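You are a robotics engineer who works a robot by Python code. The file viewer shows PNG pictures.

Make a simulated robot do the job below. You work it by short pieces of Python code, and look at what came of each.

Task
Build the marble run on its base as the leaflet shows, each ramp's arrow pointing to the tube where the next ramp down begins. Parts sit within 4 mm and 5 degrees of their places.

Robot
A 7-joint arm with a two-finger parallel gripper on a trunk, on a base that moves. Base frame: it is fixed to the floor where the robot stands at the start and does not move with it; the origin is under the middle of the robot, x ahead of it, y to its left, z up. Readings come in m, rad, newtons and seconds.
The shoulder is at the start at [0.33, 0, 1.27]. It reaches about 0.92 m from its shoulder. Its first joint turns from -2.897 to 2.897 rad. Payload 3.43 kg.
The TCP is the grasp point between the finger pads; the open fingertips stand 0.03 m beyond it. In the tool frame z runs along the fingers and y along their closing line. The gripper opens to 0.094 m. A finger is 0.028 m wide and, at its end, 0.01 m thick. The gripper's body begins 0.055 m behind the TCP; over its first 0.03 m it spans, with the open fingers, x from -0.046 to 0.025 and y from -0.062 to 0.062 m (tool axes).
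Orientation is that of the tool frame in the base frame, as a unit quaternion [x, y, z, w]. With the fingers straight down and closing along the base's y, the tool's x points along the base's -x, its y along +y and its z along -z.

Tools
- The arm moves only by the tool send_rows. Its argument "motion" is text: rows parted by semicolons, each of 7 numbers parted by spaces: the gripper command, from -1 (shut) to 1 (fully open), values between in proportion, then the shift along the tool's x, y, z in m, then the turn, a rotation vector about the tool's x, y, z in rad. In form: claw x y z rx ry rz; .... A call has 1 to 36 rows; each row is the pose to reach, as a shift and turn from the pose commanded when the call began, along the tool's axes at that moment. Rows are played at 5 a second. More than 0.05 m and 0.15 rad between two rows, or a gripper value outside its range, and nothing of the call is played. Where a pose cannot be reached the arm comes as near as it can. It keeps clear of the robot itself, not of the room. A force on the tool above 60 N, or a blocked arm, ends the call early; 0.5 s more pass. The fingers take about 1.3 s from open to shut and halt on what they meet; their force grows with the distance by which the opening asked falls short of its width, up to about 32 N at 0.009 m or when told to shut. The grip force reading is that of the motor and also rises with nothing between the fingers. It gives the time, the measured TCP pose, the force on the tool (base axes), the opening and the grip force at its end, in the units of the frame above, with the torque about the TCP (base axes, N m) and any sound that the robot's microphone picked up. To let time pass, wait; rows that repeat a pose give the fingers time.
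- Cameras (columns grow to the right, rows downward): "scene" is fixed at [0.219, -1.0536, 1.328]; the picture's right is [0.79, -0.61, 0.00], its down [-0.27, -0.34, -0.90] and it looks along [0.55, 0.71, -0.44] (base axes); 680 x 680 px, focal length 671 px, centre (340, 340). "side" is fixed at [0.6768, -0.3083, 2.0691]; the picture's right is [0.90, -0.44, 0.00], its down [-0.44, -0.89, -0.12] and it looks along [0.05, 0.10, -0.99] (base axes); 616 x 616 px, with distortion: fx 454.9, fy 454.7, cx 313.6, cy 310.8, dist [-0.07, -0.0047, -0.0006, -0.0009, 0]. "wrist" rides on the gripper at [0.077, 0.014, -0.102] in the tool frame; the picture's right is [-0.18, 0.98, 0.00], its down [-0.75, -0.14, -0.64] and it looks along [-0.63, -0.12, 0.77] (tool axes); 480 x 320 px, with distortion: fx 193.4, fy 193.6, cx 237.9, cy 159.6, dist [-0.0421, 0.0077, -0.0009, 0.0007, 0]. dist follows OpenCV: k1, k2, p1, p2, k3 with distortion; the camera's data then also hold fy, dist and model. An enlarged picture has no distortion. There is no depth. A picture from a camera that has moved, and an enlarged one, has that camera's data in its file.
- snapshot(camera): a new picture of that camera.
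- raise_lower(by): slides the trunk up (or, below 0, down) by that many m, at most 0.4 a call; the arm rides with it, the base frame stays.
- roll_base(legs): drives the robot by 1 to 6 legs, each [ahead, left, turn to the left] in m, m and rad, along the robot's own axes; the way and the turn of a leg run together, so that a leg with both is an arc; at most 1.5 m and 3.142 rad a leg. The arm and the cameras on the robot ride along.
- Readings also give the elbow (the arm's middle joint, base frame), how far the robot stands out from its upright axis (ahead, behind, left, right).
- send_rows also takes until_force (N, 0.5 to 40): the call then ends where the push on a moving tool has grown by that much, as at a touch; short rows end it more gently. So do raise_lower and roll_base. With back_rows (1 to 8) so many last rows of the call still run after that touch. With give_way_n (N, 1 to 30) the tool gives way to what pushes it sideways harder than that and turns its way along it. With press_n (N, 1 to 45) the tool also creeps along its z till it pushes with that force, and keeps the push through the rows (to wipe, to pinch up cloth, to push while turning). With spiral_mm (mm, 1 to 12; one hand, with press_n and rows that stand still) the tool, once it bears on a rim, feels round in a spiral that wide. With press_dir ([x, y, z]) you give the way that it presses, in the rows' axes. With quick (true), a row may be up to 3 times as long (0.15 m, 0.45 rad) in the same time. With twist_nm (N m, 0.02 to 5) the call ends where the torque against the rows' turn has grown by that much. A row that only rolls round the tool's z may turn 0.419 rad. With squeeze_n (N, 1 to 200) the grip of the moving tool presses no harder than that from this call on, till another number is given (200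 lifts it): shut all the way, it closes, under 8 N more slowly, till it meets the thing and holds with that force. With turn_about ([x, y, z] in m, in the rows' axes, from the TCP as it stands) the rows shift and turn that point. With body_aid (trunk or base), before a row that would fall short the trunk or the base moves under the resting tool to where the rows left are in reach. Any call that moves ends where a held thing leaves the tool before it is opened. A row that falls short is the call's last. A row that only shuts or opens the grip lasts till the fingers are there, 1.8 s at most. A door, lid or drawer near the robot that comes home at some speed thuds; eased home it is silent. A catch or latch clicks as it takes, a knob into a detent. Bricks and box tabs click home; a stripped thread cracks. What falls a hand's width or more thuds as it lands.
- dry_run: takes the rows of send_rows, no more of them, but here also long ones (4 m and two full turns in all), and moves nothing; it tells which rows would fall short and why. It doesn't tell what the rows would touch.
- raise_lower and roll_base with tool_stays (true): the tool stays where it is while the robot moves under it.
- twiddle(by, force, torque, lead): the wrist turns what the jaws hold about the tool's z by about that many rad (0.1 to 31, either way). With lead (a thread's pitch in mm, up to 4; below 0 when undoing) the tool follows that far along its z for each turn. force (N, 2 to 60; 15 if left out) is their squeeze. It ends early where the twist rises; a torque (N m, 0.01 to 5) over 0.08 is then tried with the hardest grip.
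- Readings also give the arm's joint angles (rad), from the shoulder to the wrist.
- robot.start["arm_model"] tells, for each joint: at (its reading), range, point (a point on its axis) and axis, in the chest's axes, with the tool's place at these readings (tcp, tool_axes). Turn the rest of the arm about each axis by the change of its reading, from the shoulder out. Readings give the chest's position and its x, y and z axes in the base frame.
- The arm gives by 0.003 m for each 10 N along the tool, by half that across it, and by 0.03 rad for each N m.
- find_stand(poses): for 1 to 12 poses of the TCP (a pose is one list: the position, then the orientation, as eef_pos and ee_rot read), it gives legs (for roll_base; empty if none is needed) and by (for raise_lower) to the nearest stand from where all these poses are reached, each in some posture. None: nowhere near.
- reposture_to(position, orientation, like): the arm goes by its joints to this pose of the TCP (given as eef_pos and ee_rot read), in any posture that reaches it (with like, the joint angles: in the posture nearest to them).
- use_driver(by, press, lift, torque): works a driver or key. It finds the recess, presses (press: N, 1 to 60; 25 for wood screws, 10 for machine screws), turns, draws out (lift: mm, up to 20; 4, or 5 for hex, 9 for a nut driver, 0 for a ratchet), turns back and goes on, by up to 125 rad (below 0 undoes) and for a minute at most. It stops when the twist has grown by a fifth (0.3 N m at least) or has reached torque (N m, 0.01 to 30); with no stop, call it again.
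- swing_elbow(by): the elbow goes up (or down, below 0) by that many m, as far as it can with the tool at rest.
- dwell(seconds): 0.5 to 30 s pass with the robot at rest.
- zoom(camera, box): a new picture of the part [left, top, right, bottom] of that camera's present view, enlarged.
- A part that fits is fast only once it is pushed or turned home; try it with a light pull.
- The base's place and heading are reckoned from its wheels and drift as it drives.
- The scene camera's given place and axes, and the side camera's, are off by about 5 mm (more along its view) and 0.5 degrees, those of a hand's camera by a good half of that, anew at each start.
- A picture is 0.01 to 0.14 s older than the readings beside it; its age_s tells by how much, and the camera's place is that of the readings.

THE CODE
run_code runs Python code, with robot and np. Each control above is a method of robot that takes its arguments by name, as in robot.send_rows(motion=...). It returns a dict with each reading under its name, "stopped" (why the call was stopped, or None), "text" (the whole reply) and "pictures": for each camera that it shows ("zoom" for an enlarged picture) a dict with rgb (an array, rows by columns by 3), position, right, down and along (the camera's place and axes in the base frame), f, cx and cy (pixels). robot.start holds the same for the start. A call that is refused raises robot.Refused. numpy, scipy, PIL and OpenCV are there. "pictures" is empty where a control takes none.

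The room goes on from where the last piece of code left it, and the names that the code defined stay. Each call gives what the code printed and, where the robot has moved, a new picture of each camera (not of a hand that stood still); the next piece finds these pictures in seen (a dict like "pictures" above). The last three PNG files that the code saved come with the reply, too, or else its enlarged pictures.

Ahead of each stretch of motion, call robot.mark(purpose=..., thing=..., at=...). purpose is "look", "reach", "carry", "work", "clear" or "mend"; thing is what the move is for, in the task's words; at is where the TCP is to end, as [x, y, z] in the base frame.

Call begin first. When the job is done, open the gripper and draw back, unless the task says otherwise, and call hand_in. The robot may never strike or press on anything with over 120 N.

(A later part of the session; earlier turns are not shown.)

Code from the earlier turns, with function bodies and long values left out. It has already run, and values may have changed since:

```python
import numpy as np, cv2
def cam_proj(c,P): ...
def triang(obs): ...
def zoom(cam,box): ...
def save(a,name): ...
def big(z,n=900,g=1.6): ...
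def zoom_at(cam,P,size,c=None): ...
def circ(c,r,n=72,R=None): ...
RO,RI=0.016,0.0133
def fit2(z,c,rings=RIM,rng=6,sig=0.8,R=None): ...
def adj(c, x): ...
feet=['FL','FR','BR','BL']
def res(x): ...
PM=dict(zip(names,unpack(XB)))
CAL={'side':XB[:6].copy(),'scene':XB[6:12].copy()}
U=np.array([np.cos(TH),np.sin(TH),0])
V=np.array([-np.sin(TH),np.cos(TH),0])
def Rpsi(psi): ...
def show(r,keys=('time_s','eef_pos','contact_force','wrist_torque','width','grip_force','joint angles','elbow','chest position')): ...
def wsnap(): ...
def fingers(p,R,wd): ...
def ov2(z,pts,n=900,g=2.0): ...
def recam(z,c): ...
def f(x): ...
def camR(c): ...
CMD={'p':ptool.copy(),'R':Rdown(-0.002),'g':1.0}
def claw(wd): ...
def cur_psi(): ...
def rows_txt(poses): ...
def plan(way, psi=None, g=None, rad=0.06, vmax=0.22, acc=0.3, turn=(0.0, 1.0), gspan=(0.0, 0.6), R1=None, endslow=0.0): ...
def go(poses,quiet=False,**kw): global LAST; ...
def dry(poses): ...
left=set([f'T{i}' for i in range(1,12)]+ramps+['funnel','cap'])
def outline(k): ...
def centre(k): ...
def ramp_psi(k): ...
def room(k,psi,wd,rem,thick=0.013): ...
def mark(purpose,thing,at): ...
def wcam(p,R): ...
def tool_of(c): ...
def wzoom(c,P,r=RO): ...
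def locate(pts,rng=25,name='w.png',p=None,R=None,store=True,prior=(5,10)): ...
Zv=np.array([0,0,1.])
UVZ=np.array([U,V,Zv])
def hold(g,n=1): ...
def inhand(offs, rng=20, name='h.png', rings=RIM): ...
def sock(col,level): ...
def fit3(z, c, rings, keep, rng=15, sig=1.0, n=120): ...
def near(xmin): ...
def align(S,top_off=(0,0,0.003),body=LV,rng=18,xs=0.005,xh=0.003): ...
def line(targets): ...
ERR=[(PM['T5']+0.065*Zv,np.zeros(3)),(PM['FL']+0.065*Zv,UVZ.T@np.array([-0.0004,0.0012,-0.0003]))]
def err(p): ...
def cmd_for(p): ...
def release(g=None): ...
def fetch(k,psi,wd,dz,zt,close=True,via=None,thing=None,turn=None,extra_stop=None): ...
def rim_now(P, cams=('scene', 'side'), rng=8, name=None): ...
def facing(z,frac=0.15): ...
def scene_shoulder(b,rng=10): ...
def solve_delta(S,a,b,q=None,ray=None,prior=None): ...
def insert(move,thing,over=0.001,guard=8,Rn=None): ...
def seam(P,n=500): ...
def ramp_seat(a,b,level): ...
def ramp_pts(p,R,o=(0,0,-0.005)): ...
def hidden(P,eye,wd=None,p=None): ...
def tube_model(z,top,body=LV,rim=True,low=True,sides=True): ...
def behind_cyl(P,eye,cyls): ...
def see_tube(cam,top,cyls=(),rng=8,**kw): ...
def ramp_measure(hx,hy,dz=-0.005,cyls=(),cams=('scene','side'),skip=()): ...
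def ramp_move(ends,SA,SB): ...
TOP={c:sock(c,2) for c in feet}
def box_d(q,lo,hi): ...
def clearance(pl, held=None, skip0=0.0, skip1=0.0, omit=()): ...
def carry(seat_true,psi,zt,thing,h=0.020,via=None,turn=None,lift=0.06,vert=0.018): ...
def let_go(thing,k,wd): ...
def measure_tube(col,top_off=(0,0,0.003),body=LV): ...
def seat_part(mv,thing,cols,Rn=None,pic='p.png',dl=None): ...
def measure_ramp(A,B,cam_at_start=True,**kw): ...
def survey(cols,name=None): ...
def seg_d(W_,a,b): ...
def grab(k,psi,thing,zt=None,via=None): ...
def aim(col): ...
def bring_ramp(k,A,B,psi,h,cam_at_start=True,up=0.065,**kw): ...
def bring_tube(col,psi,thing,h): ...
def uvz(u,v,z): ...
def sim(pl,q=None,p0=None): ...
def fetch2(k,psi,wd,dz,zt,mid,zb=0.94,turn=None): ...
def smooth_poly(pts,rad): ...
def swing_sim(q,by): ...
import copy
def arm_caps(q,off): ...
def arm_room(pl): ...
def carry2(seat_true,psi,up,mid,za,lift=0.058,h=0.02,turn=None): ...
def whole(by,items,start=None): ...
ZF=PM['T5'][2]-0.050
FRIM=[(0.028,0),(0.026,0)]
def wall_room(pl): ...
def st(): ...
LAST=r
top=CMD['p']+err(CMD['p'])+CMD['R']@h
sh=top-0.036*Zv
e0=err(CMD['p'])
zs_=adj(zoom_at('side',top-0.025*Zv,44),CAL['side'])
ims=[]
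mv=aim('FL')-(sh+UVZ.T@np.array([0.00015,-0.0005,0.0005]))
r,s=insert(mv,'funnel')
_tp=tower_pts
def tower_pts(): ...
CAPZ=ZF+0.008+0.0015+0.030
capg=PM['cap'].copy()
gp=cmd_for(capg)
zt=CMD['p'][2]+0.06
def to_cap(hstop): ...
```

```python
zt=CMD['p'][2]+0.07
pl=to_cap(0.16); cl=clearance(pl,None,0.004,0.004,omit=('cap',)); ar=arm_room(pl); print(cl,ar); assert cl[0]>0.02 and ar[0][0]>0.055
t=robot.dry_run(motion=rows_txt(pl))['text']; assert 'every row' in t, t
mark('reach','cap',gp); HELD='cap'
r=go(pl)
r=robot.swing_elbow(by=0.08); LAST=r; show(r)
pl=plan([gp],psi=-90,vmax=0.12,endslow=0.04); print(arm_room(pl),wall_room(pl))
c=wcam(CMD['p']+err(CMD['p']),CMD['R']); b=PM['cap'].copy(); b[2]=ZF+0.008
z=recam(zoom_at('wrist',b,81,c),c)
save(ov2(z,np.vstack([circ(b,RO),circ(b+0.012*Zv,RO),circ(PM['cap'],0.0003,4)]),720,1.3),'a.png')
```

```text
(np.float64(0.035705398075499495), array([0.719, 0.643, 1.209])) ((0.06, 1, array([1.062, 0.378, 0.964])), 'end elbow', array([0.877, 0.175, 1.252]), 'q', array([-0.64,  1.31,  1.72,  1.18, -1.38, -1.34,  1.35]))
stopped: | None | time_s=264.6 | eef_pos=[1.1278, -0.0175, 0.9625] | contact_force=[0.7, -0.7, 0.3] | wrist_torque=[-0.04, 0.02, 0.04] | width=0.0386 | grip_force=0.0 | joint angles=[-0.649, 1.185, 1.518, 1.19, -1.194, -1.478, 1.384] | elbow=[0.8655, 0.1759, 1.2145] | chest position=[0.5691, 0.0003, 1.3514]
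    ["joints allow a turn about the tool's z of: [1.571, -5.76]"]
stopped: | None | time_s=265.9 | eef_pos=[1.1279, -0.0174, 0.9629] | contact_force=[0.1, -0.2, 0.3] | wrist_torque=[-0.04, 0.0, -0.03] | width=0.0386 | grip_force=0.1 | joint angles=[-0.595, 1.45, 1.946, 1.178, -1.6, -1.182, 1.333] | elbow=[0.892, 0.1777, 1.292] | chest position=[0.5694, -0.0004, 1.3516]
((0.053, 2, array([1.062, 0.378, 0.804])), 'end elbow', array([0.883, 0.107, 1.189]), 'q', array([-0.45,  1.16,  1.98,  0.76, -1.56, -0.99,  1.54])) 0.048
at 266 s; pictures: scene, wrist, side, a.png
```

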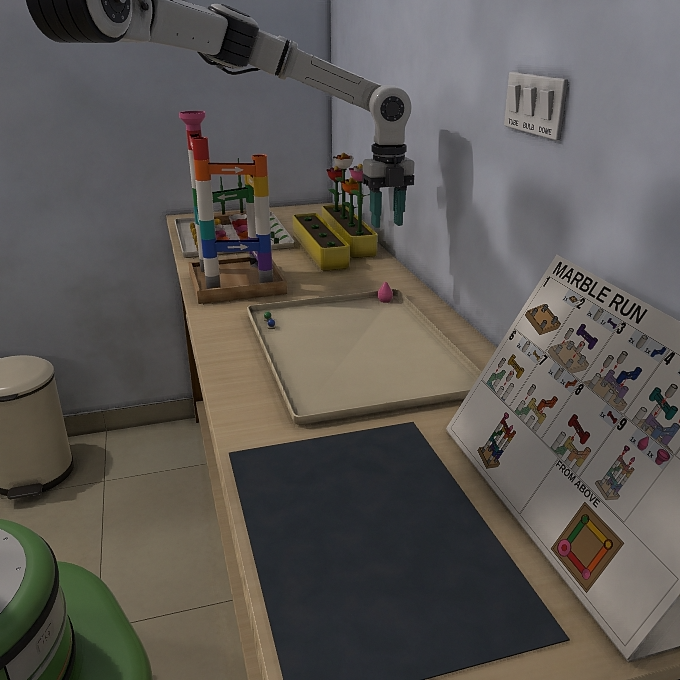

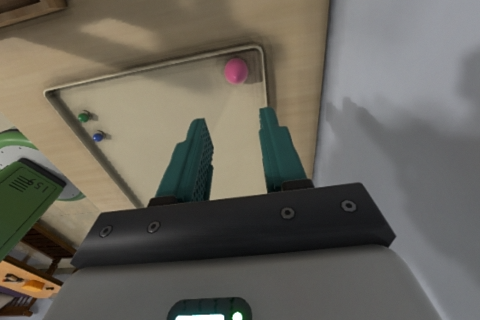

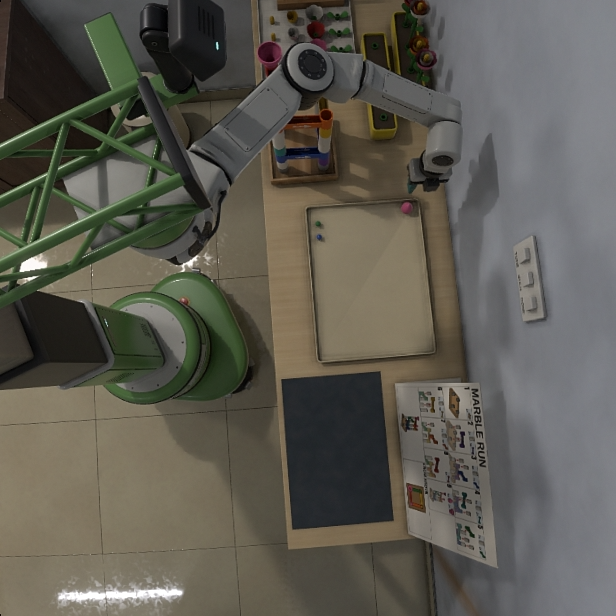

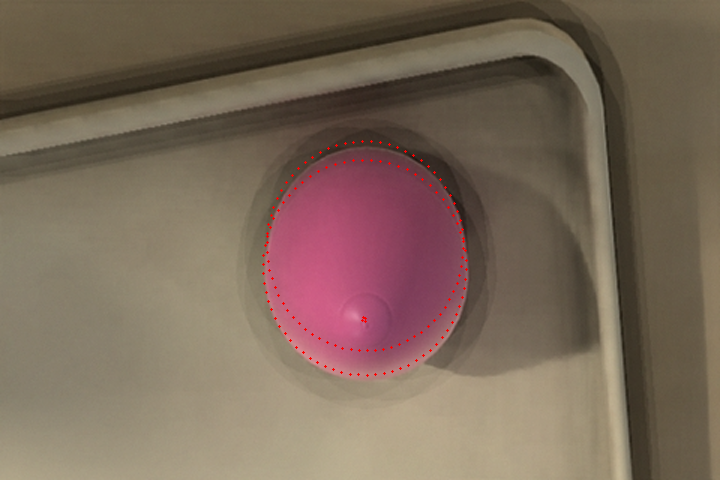

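```python
pl=plan([gp],psi=-90,vmax=0.14,endslow=0.05); pl+=[pl[-1],(-1.0,gp,pl[-1][2])]
t=robot.dry_run(motion=rows_txt(pl))['text']; assert 'every row' in t, t
r=go(pl)
c=wcam(CMD['p']+err(CMD['p']),CMD['R']); b=PM['cap'].copy(); b[2]=ZF+0.008
z=recam(zoom('wrist',[172,70,292,150]),c)
save(np.hstack([ov2(z,np.vstack([circ(b,RO),circ(b+0.012*Zv,RO),circ(PM['cap'],0.0003,4)]),720,1.3),big(zoom_at('scene',b+0.02*Zv,70),480,2)]),'a.png')
survey(['FR','BR'])
```

```text
stopped: | None | time_s=269.0 | eef_pos=[1.1277, -0.0179, 0.8037] | contact_force=[-0.5, -0.3, 0.0] | wrist_torque=[0.01, -0.03, -0.01] | width=0.0302 | grip_force=31.5 | joint angles=[-0.45, 1.154, 1.976, 0.754, -1.553, -1.0, 1.539] | elbow=[0.8851, 0.1131, 1.1874] | chest position=[0.5694, -0.0004, 1.3512]
    ['mean force: [-0.04, -0.08, -0.05]', "joints allow a turn about the tool's z of: [1.396, -4.538]"]
FR 7 [ 0.41 -0.49 -0.02] ['scene', 'side'] | BR 6 [ 0.1  -1.54 -0.04] ['scene'] |
at 269 s; pictures: scene, wrist, side, a.png
```

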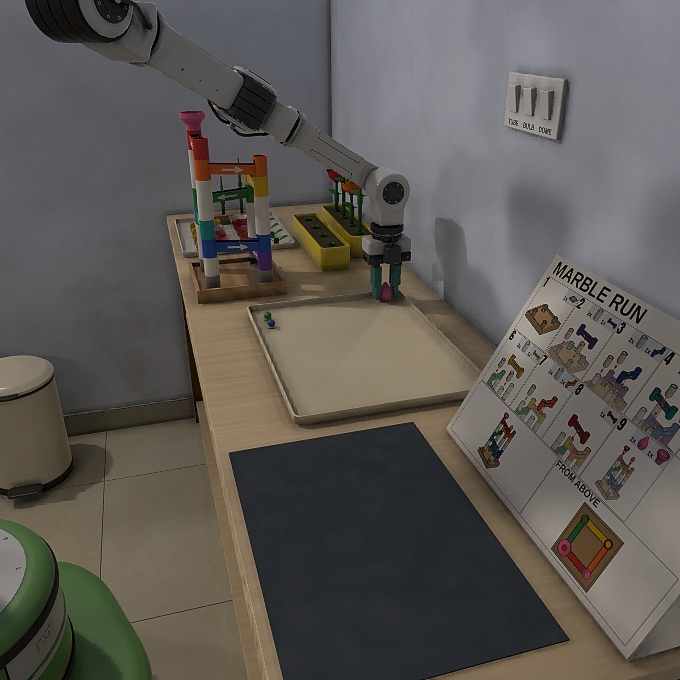

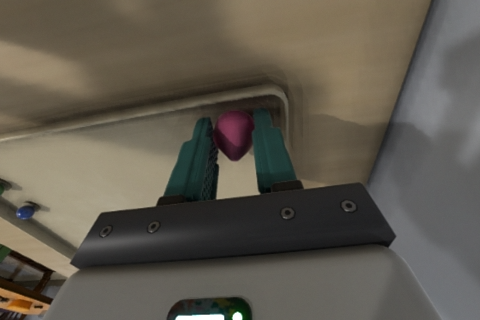

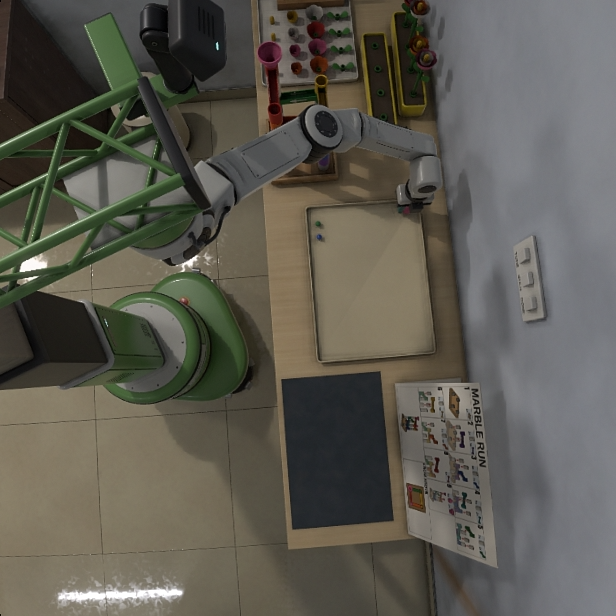

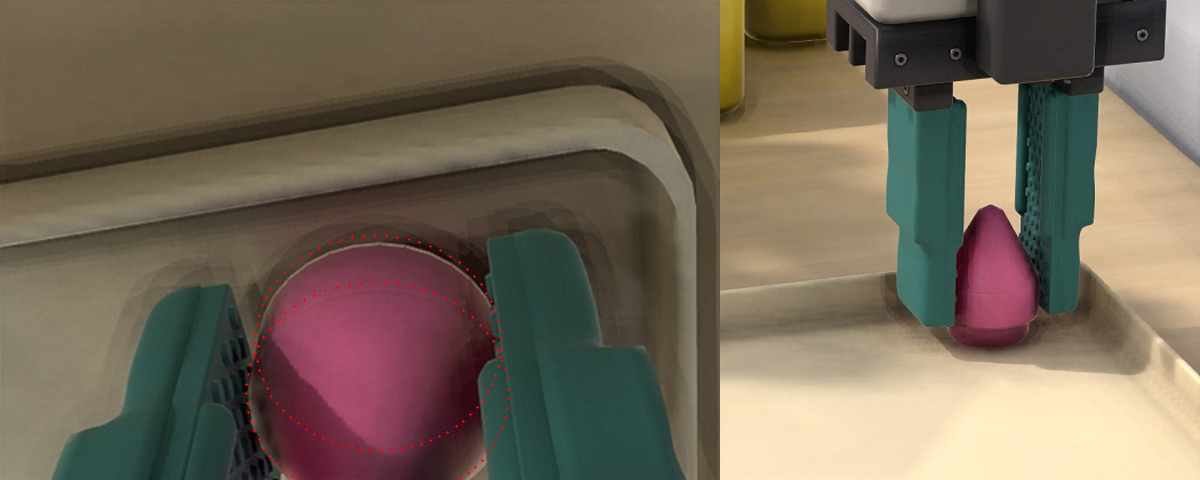

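```python
hc=np.array([-0.0008,-0.0001,0.0315])
seat=aim('FR')+Zv*0.0315-Rpsi(-90)@(hc*[1,1,0]); zt=seat[2]+0.068
pl,sc=carry2(seat,-90,0.068,[],zt,lift=0.26)
cl=clearance(pl,'tube',0.004,0.004,omit=('cap',)); ar=arm_room(pl); print(len(pl),cl,ar,wall_room(pl)); sim(pl); assert cl[0]>0.02 and ar[0][0]>0.05
t=robot.dry_run(motion=rows_txt(pl))['text']; assert 'every row' in t, t
mark('carry','cap',sc)
r=go(pl)
S=TOP['FR']; e0=err(CMD['p'])
d,im,a,b=align(S-e0,hc,0.0)
q,ray,sq,im2=scene_shoulder(b+e0)
dl,e=solve_delta(S,a,b,q,ray); mv=aim('FR')-(b+dl)
print('scene',np.round(UVZ@(q-b-e0)*1e3,2),round(float(sq),2),'delta',np.round(UVZ@dl*1e3,2),'worst',round(e,1),'MOVE',np.round(UVZ@mv*1e3,2))
zs_=adj(zoom_at('side',b,44),CAL['side']); t=b+dl
P=np.vstack([circ(t,RO,60),circ(t-0.008*Zv,0.012,50)]); P=P[(P-t)@V<0.002]
save(np.hstack([im,im2,ov2(zs_,np.vstack([P,circ(S,RO,60)]),480)]),'m.png')
```

```text
21 (np.float64(0.02807608939500767), array([0.716, 0.527, 1.188])) ((0.054, 2, array([1.062, 0.378, 0.811])), 'end elbow', array([0.547, 0.359, 1.419]), 'q', array([-1.73,  1.77,  1.68,  2.03, -1.7 , -1.38,  1.65])) 0.046
q min [-1.74  1.17  1.61  0.78 -1.82 -1.45  1.29] max [-0.46  1.85  1.98  2.03 -1.55 -1.01  1.66] step [0.13 0.08 0.04 0.11 0.04 0.05 0.09]
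stopped: | None | time_s=274.4 | eef_pos=[0.8516, 0.2488, 1.1567] | contact_force=[-0.5, -0.3, 0.0] | wrist_torque=[0.0, -0.01, -0.01] | width=0.0304 | grip_force=32.2 | joint angles=[-1.733, 1.52, 1.496, 2.033, -1.559, -1.662, 1.635] | elbow=[0.5476, 0.3727, 1.334] | chest position=[0.569, -0.0002, 1.3492]
    ["joints allow a turn about the tool's z of: [1.222, -4.538]"]
socket seen [-0.01  0.58  0.  ] 0.93 shoulder seen [ 0.02 -0.21  0.  ] 1.48 -> move [  0.24   0.49 -20.01]
scene [-0.29 -0.03 -0.39] 0.94 delta [-0.61  0.11  0.31] worst 0.9 MOVE [  0.06   0.95 -19.73]
at 274 s; pictures: scene, wrist, side, m.png
```

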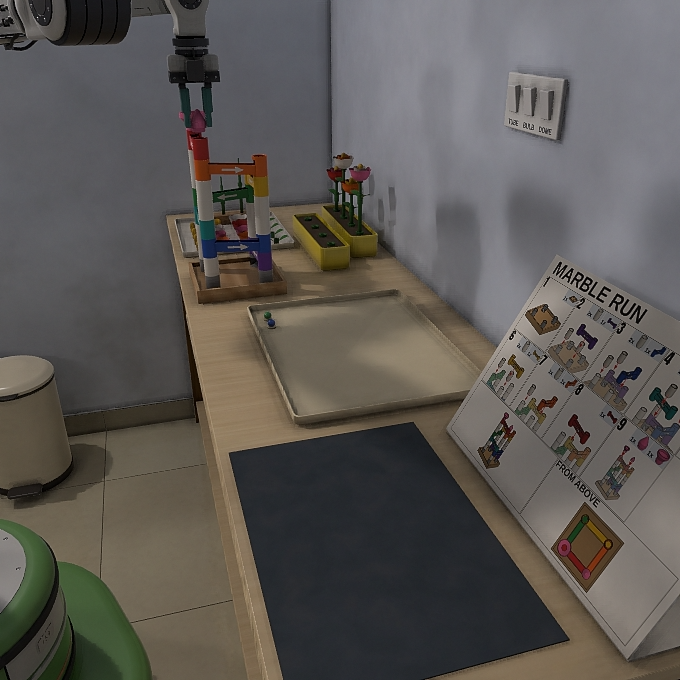

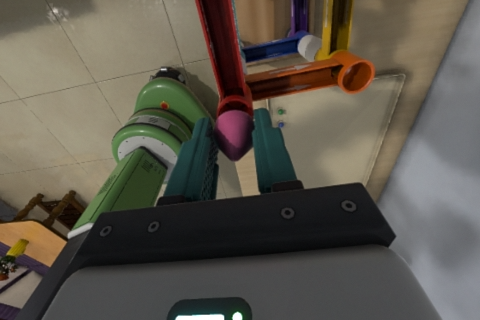

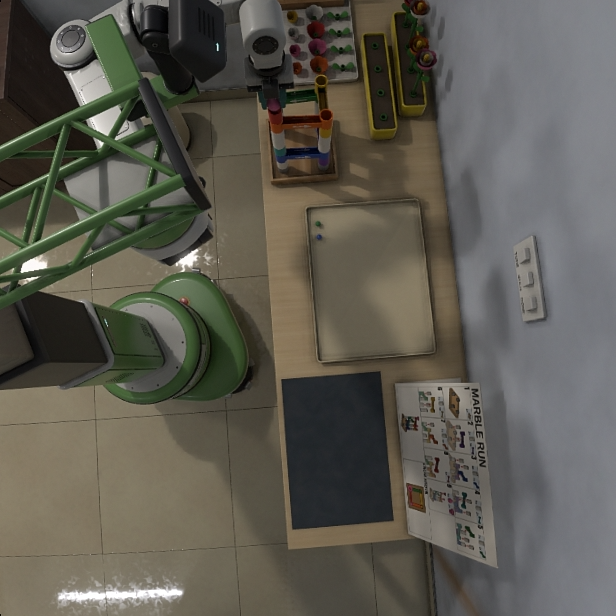

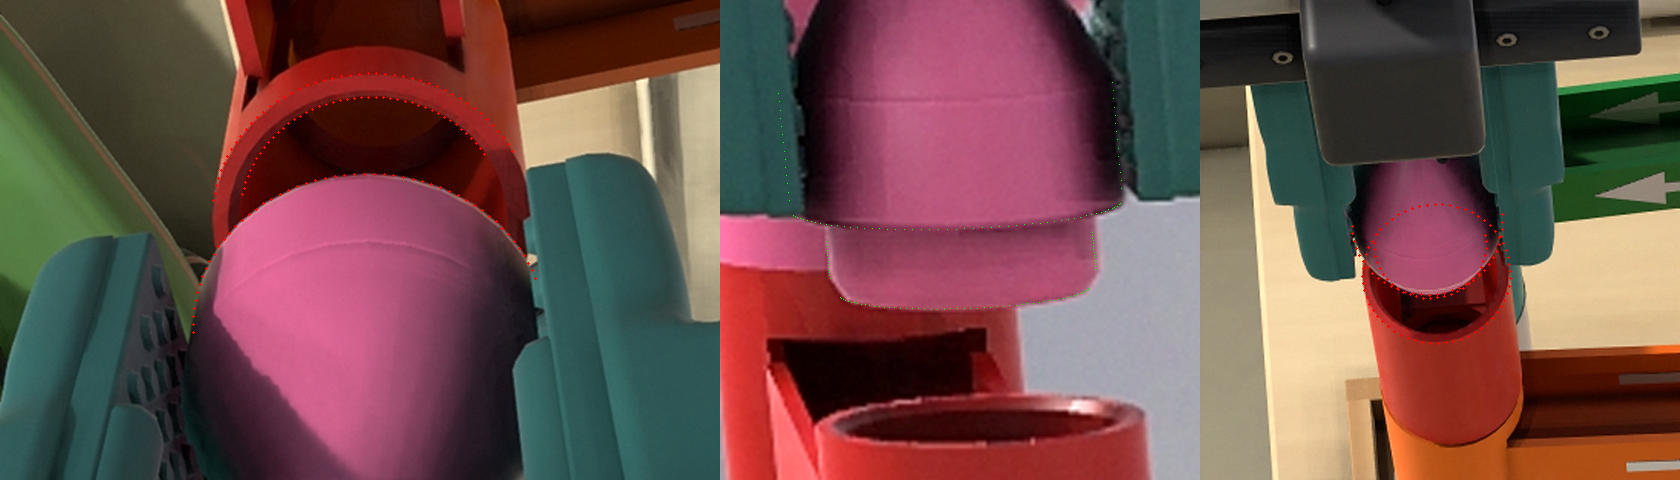

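```python
mv=mv-0.0004*V
r,s=insert(mv,'cap'); print('force',UVZ@np.array(r['mean force']))
save(np.hstack([big(zoom_at('scene',TOP['FR']+0.005*Zv,60),500,2),big(zoom('wrist',[172,70,292,150]),750,1.2)]),'p.png')
```

```text
stopped: | None | time_s=276.3 | eef_pos=[0.853, 0.2493, 1.1358] | contact_force=[-0.3, -0.4, 0.9] | wrist_torque=[0.02, 0.01, -0.01] | width=0.0304 | grip_force=31.7 | joint angles=[-1.733, 1.491, 1.531, 2.03, -1.515, -1.646, 1.641] | elbow=[0.5488, 0.3728, 1.3177] | chest position=[0.5691, -0.0002, 1.3492]
    ['mean force: [-0.37, -0.16, 1.3]', "joints allow a turn about the tool's z of: [1.222, -4.712]"]
force [-0.289  -0.2811  1.3   ]
at 276 s; pictures: scene, wrist, side, p.png
```

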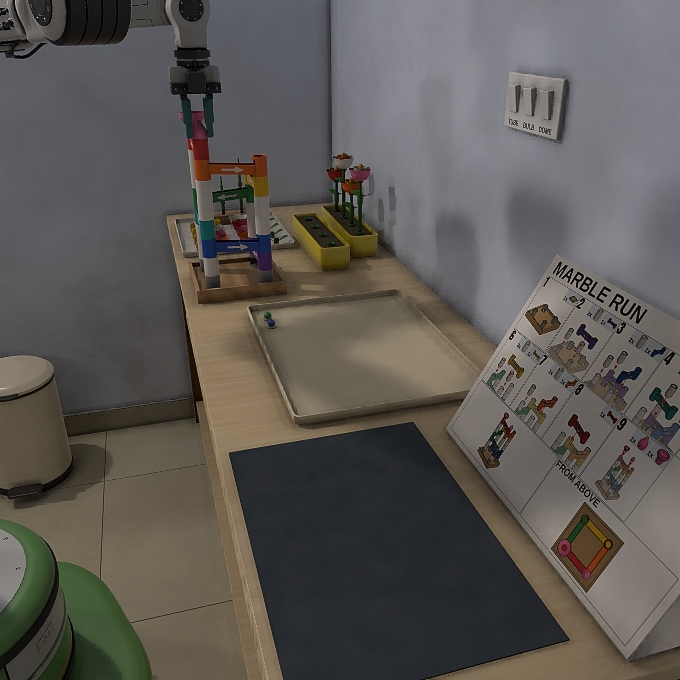

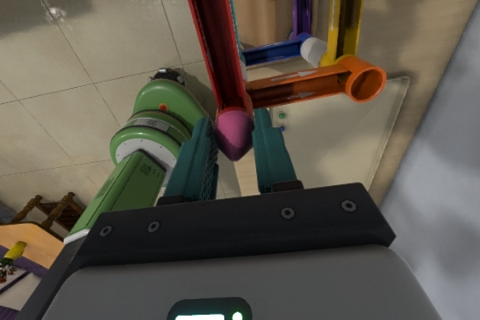

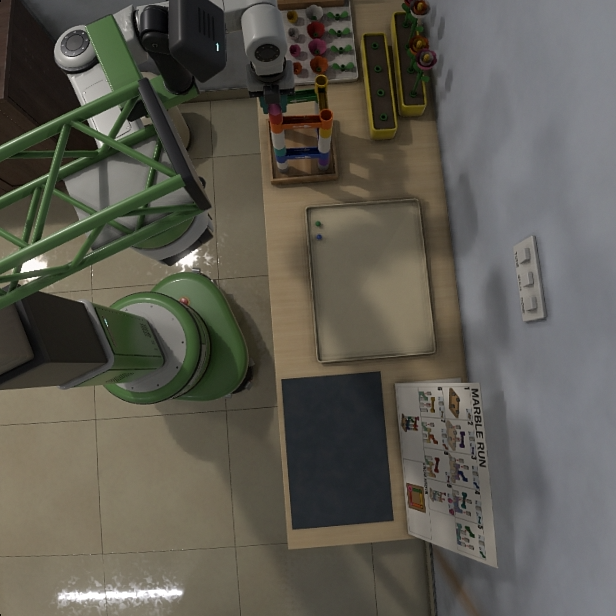

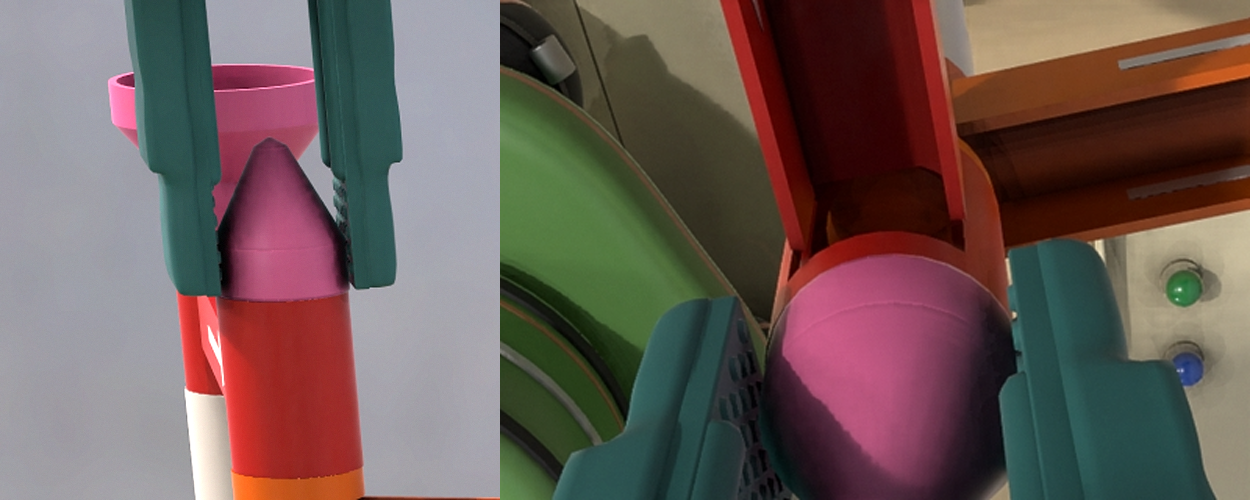

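```python
end=CMD['p']+0.09*Zv-0.13*U+0.02*V
mark('clear','cap',end); go(release(claw(0.044)),quiet=True); left.discard('cap')
pl=plan([CMD['p']+0.085*Zv,end],psi=-90,g=1.0,rad=[(0.035,0.06)],gspan=(0.2,1))
print(clearance(pl,None,0.004,0),arm_room(pl)); t=robot.dry_run(motion=rows_txt(pl))['text']; assert 'every row' in t, t
r=go(pl)
survey(['BR','BL'])
t=sock('FL',8)+0.036*Zv; obs=[]
for cam in('scene','side'):
    z=adj(zoom_at(cam,t,113 if cam=='scene' else 102),CAL[cam]); q,s=fit2(z,t,FRIM); obs.append((z,cam_proj(z,q)[0]))
p,e=triang(obs); print('funnel top off by mm',UVZ@(p-t)*1e3,e)
zS=adj(zoom('scene',[130,100,340,310]),CAL['scene']); zD=adj(zoom('side',[230,30,400,200]),CAL['side'])
save(np.hstack([big(zS,900,1.9),big(zD,900,1.5)]),'a.png')
ims=[]
for zc in(0.86,0.97,1.08):
    z=adj(zoom_at('scene',np.r_[np.mean([PM[c][:2] for c in feet],0),zc],113),CAL['scene'])
    P=np.vstack([C_[facing(z,0.0)(C_,sock(c,l))] for c,n in(('FR',8),('BR',7),('FL',8),('BL',6)) for l in range(1,n+1) for C_ in[circ(sock(c,l),RO,16)]])
    ims.append(ov2(z,P,640,1.9))
save(np.hstack(ims),'b.png')
```

```text
(np.float64(0.06110644353317532), array([0.702, 0.531, 1.198])) ((0.156, 2, array([0.709, 0.53 , 1.143])), 'end elbow', array([0.416, 0.333, 1.358]), 'q', array([-2.09,  1.57,  1.33,  2.07, -1.69, -1.78,  1.94]))
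stopped: | None | time_s=279.4 | eef_pos=[0.7382, 0.3143, 1.2259] | contact_force=[0.3, 0.7, -0.8] | wrist_torque=[-0.01, -0.03, 0.0] | width=0.0941 | grip_force=0.0 | joint angles=[-2.105, 1.621, 1.368, 2.075, -1.712, -1.721, 1.946] | elbow=[0.4114, 0.3387, 1.3775] | chest position=[0.5698, -0.0, 1.3495]
    ["joints allow a turn about the tool's z of: [1.047, -4.887]"]
BR 6 [ 0.07 -1.21 -0.03] ['scene', 'side'] | BL 5 [-0.87 -1.09  0.1 ] ['scene', 'side'] | 
funnel top off by mm [ 0.303   0.6544 -1.0356] [0.0002, 0.0002]
at 279 s; pictures: scene, wrist, side, a.png, b.png
```

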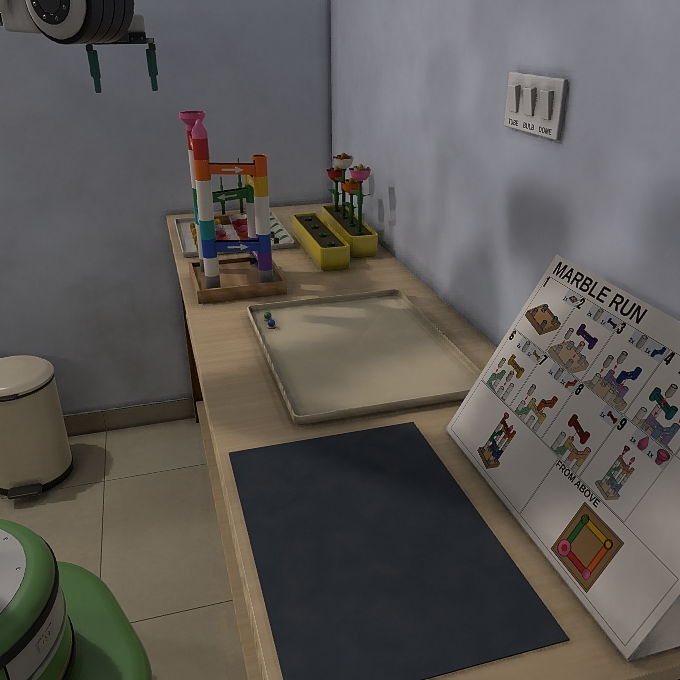

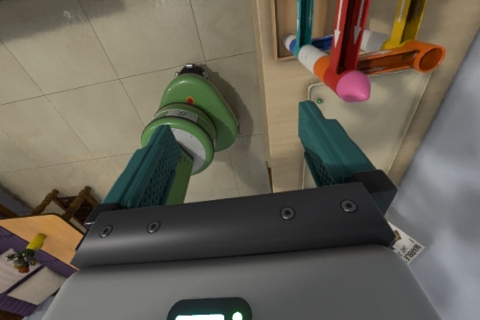

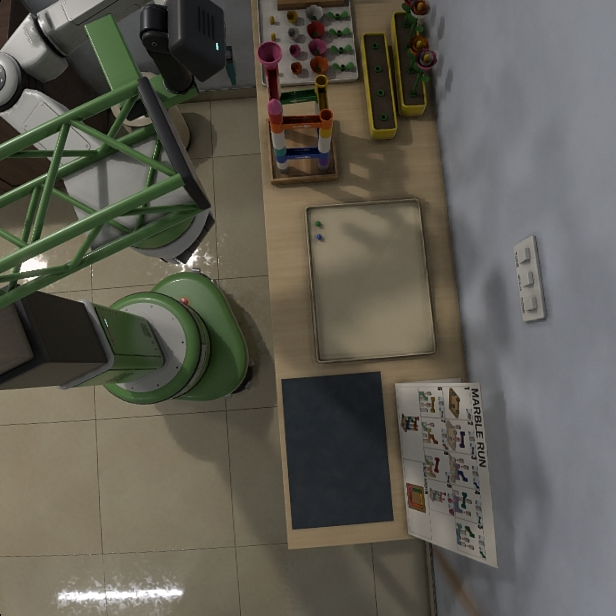

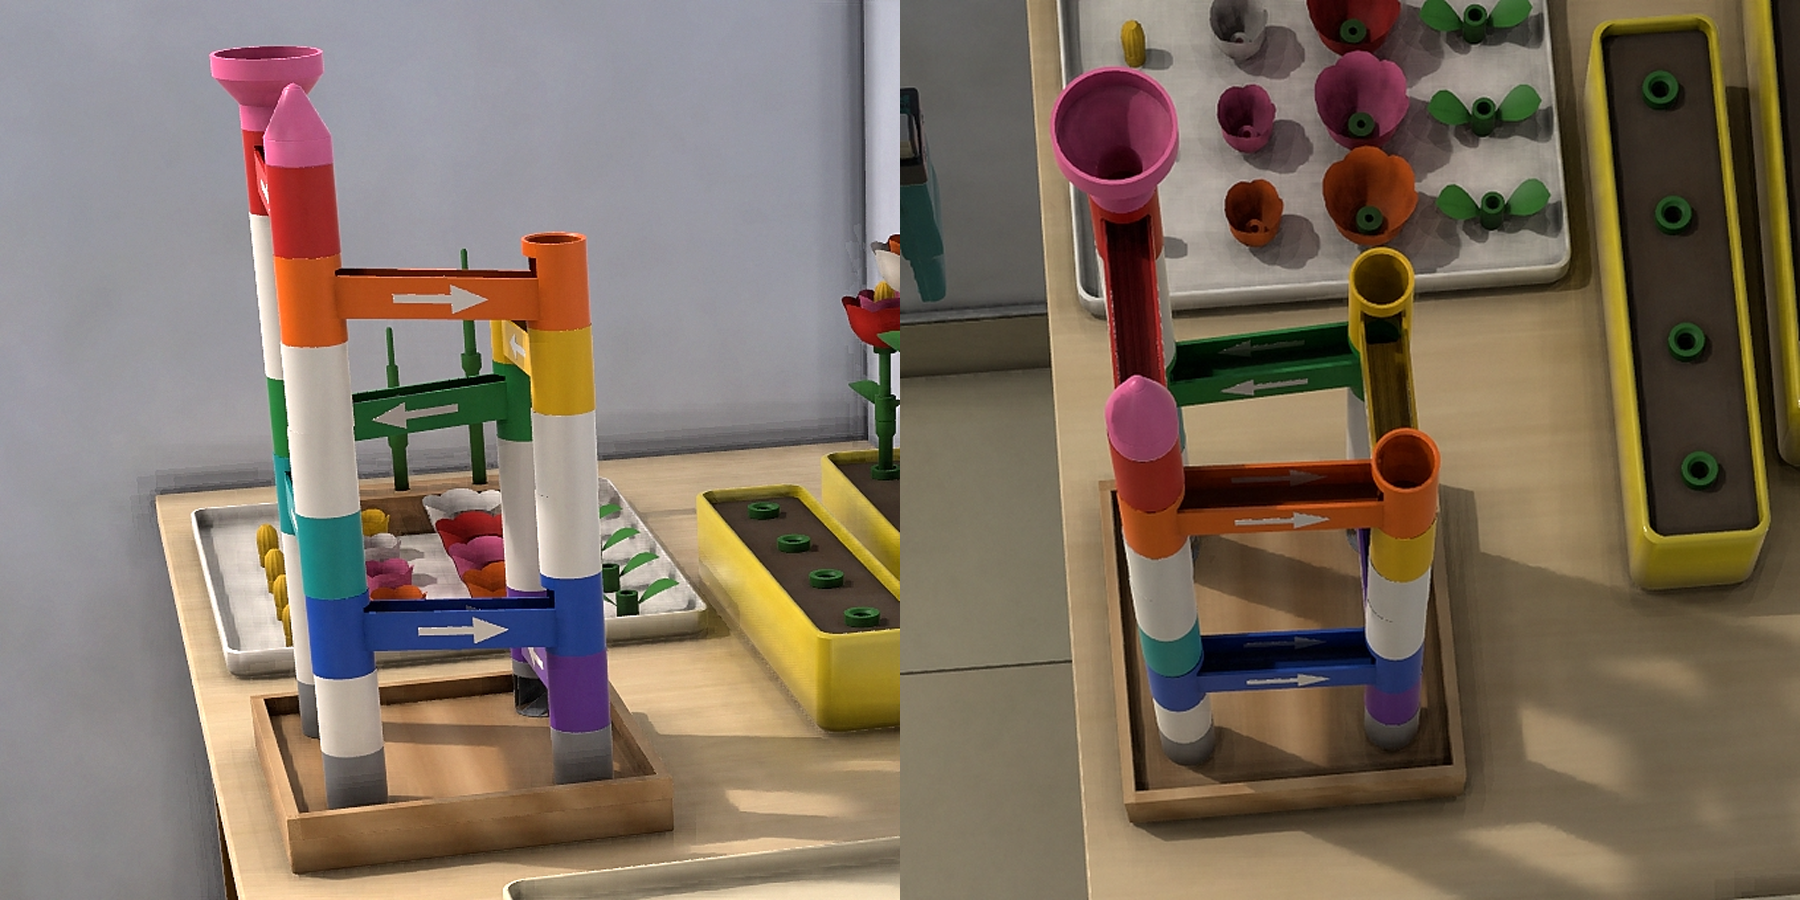

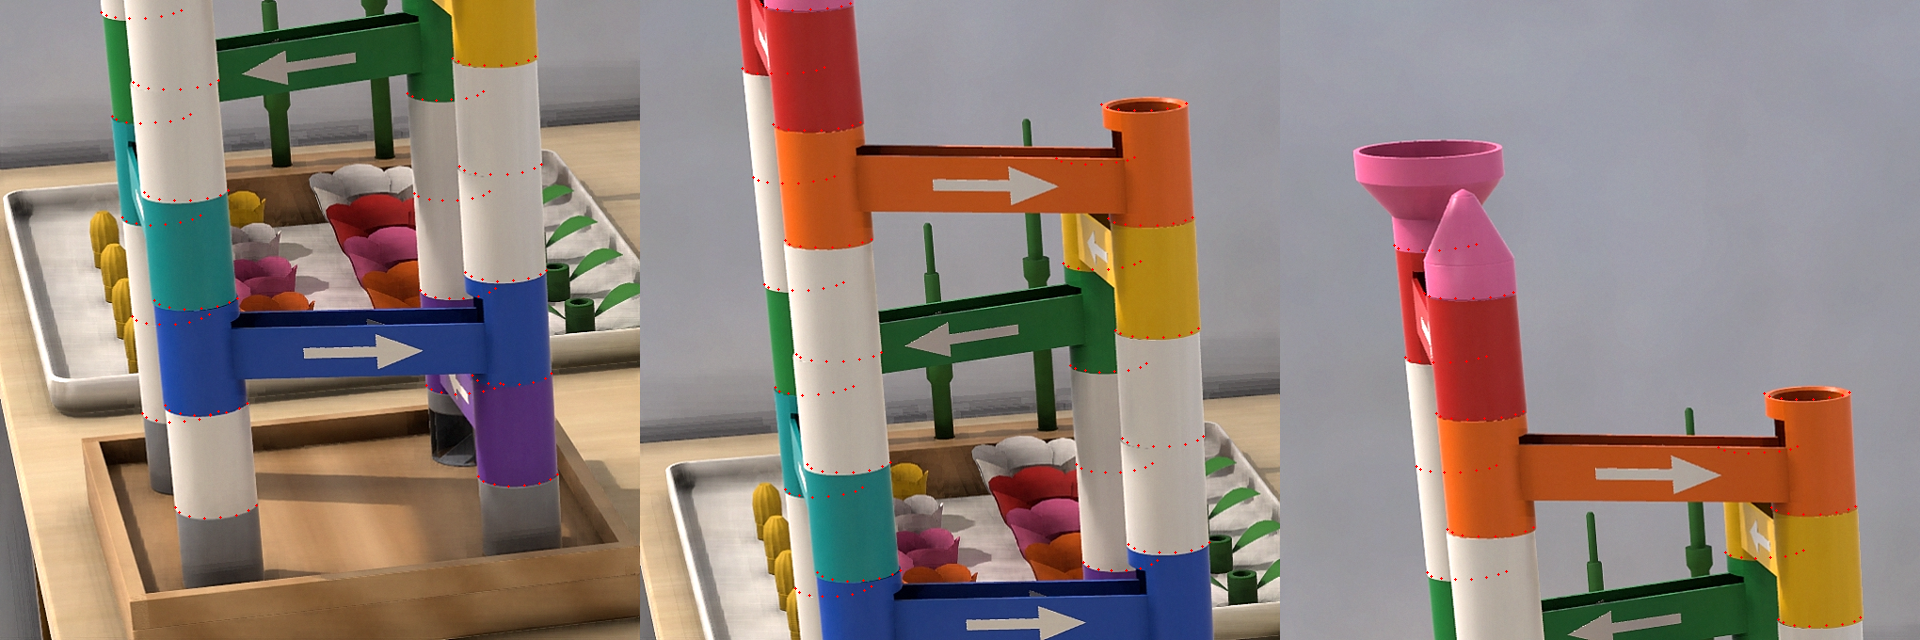

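Request:
hand_in()

```text
Handed in.
```

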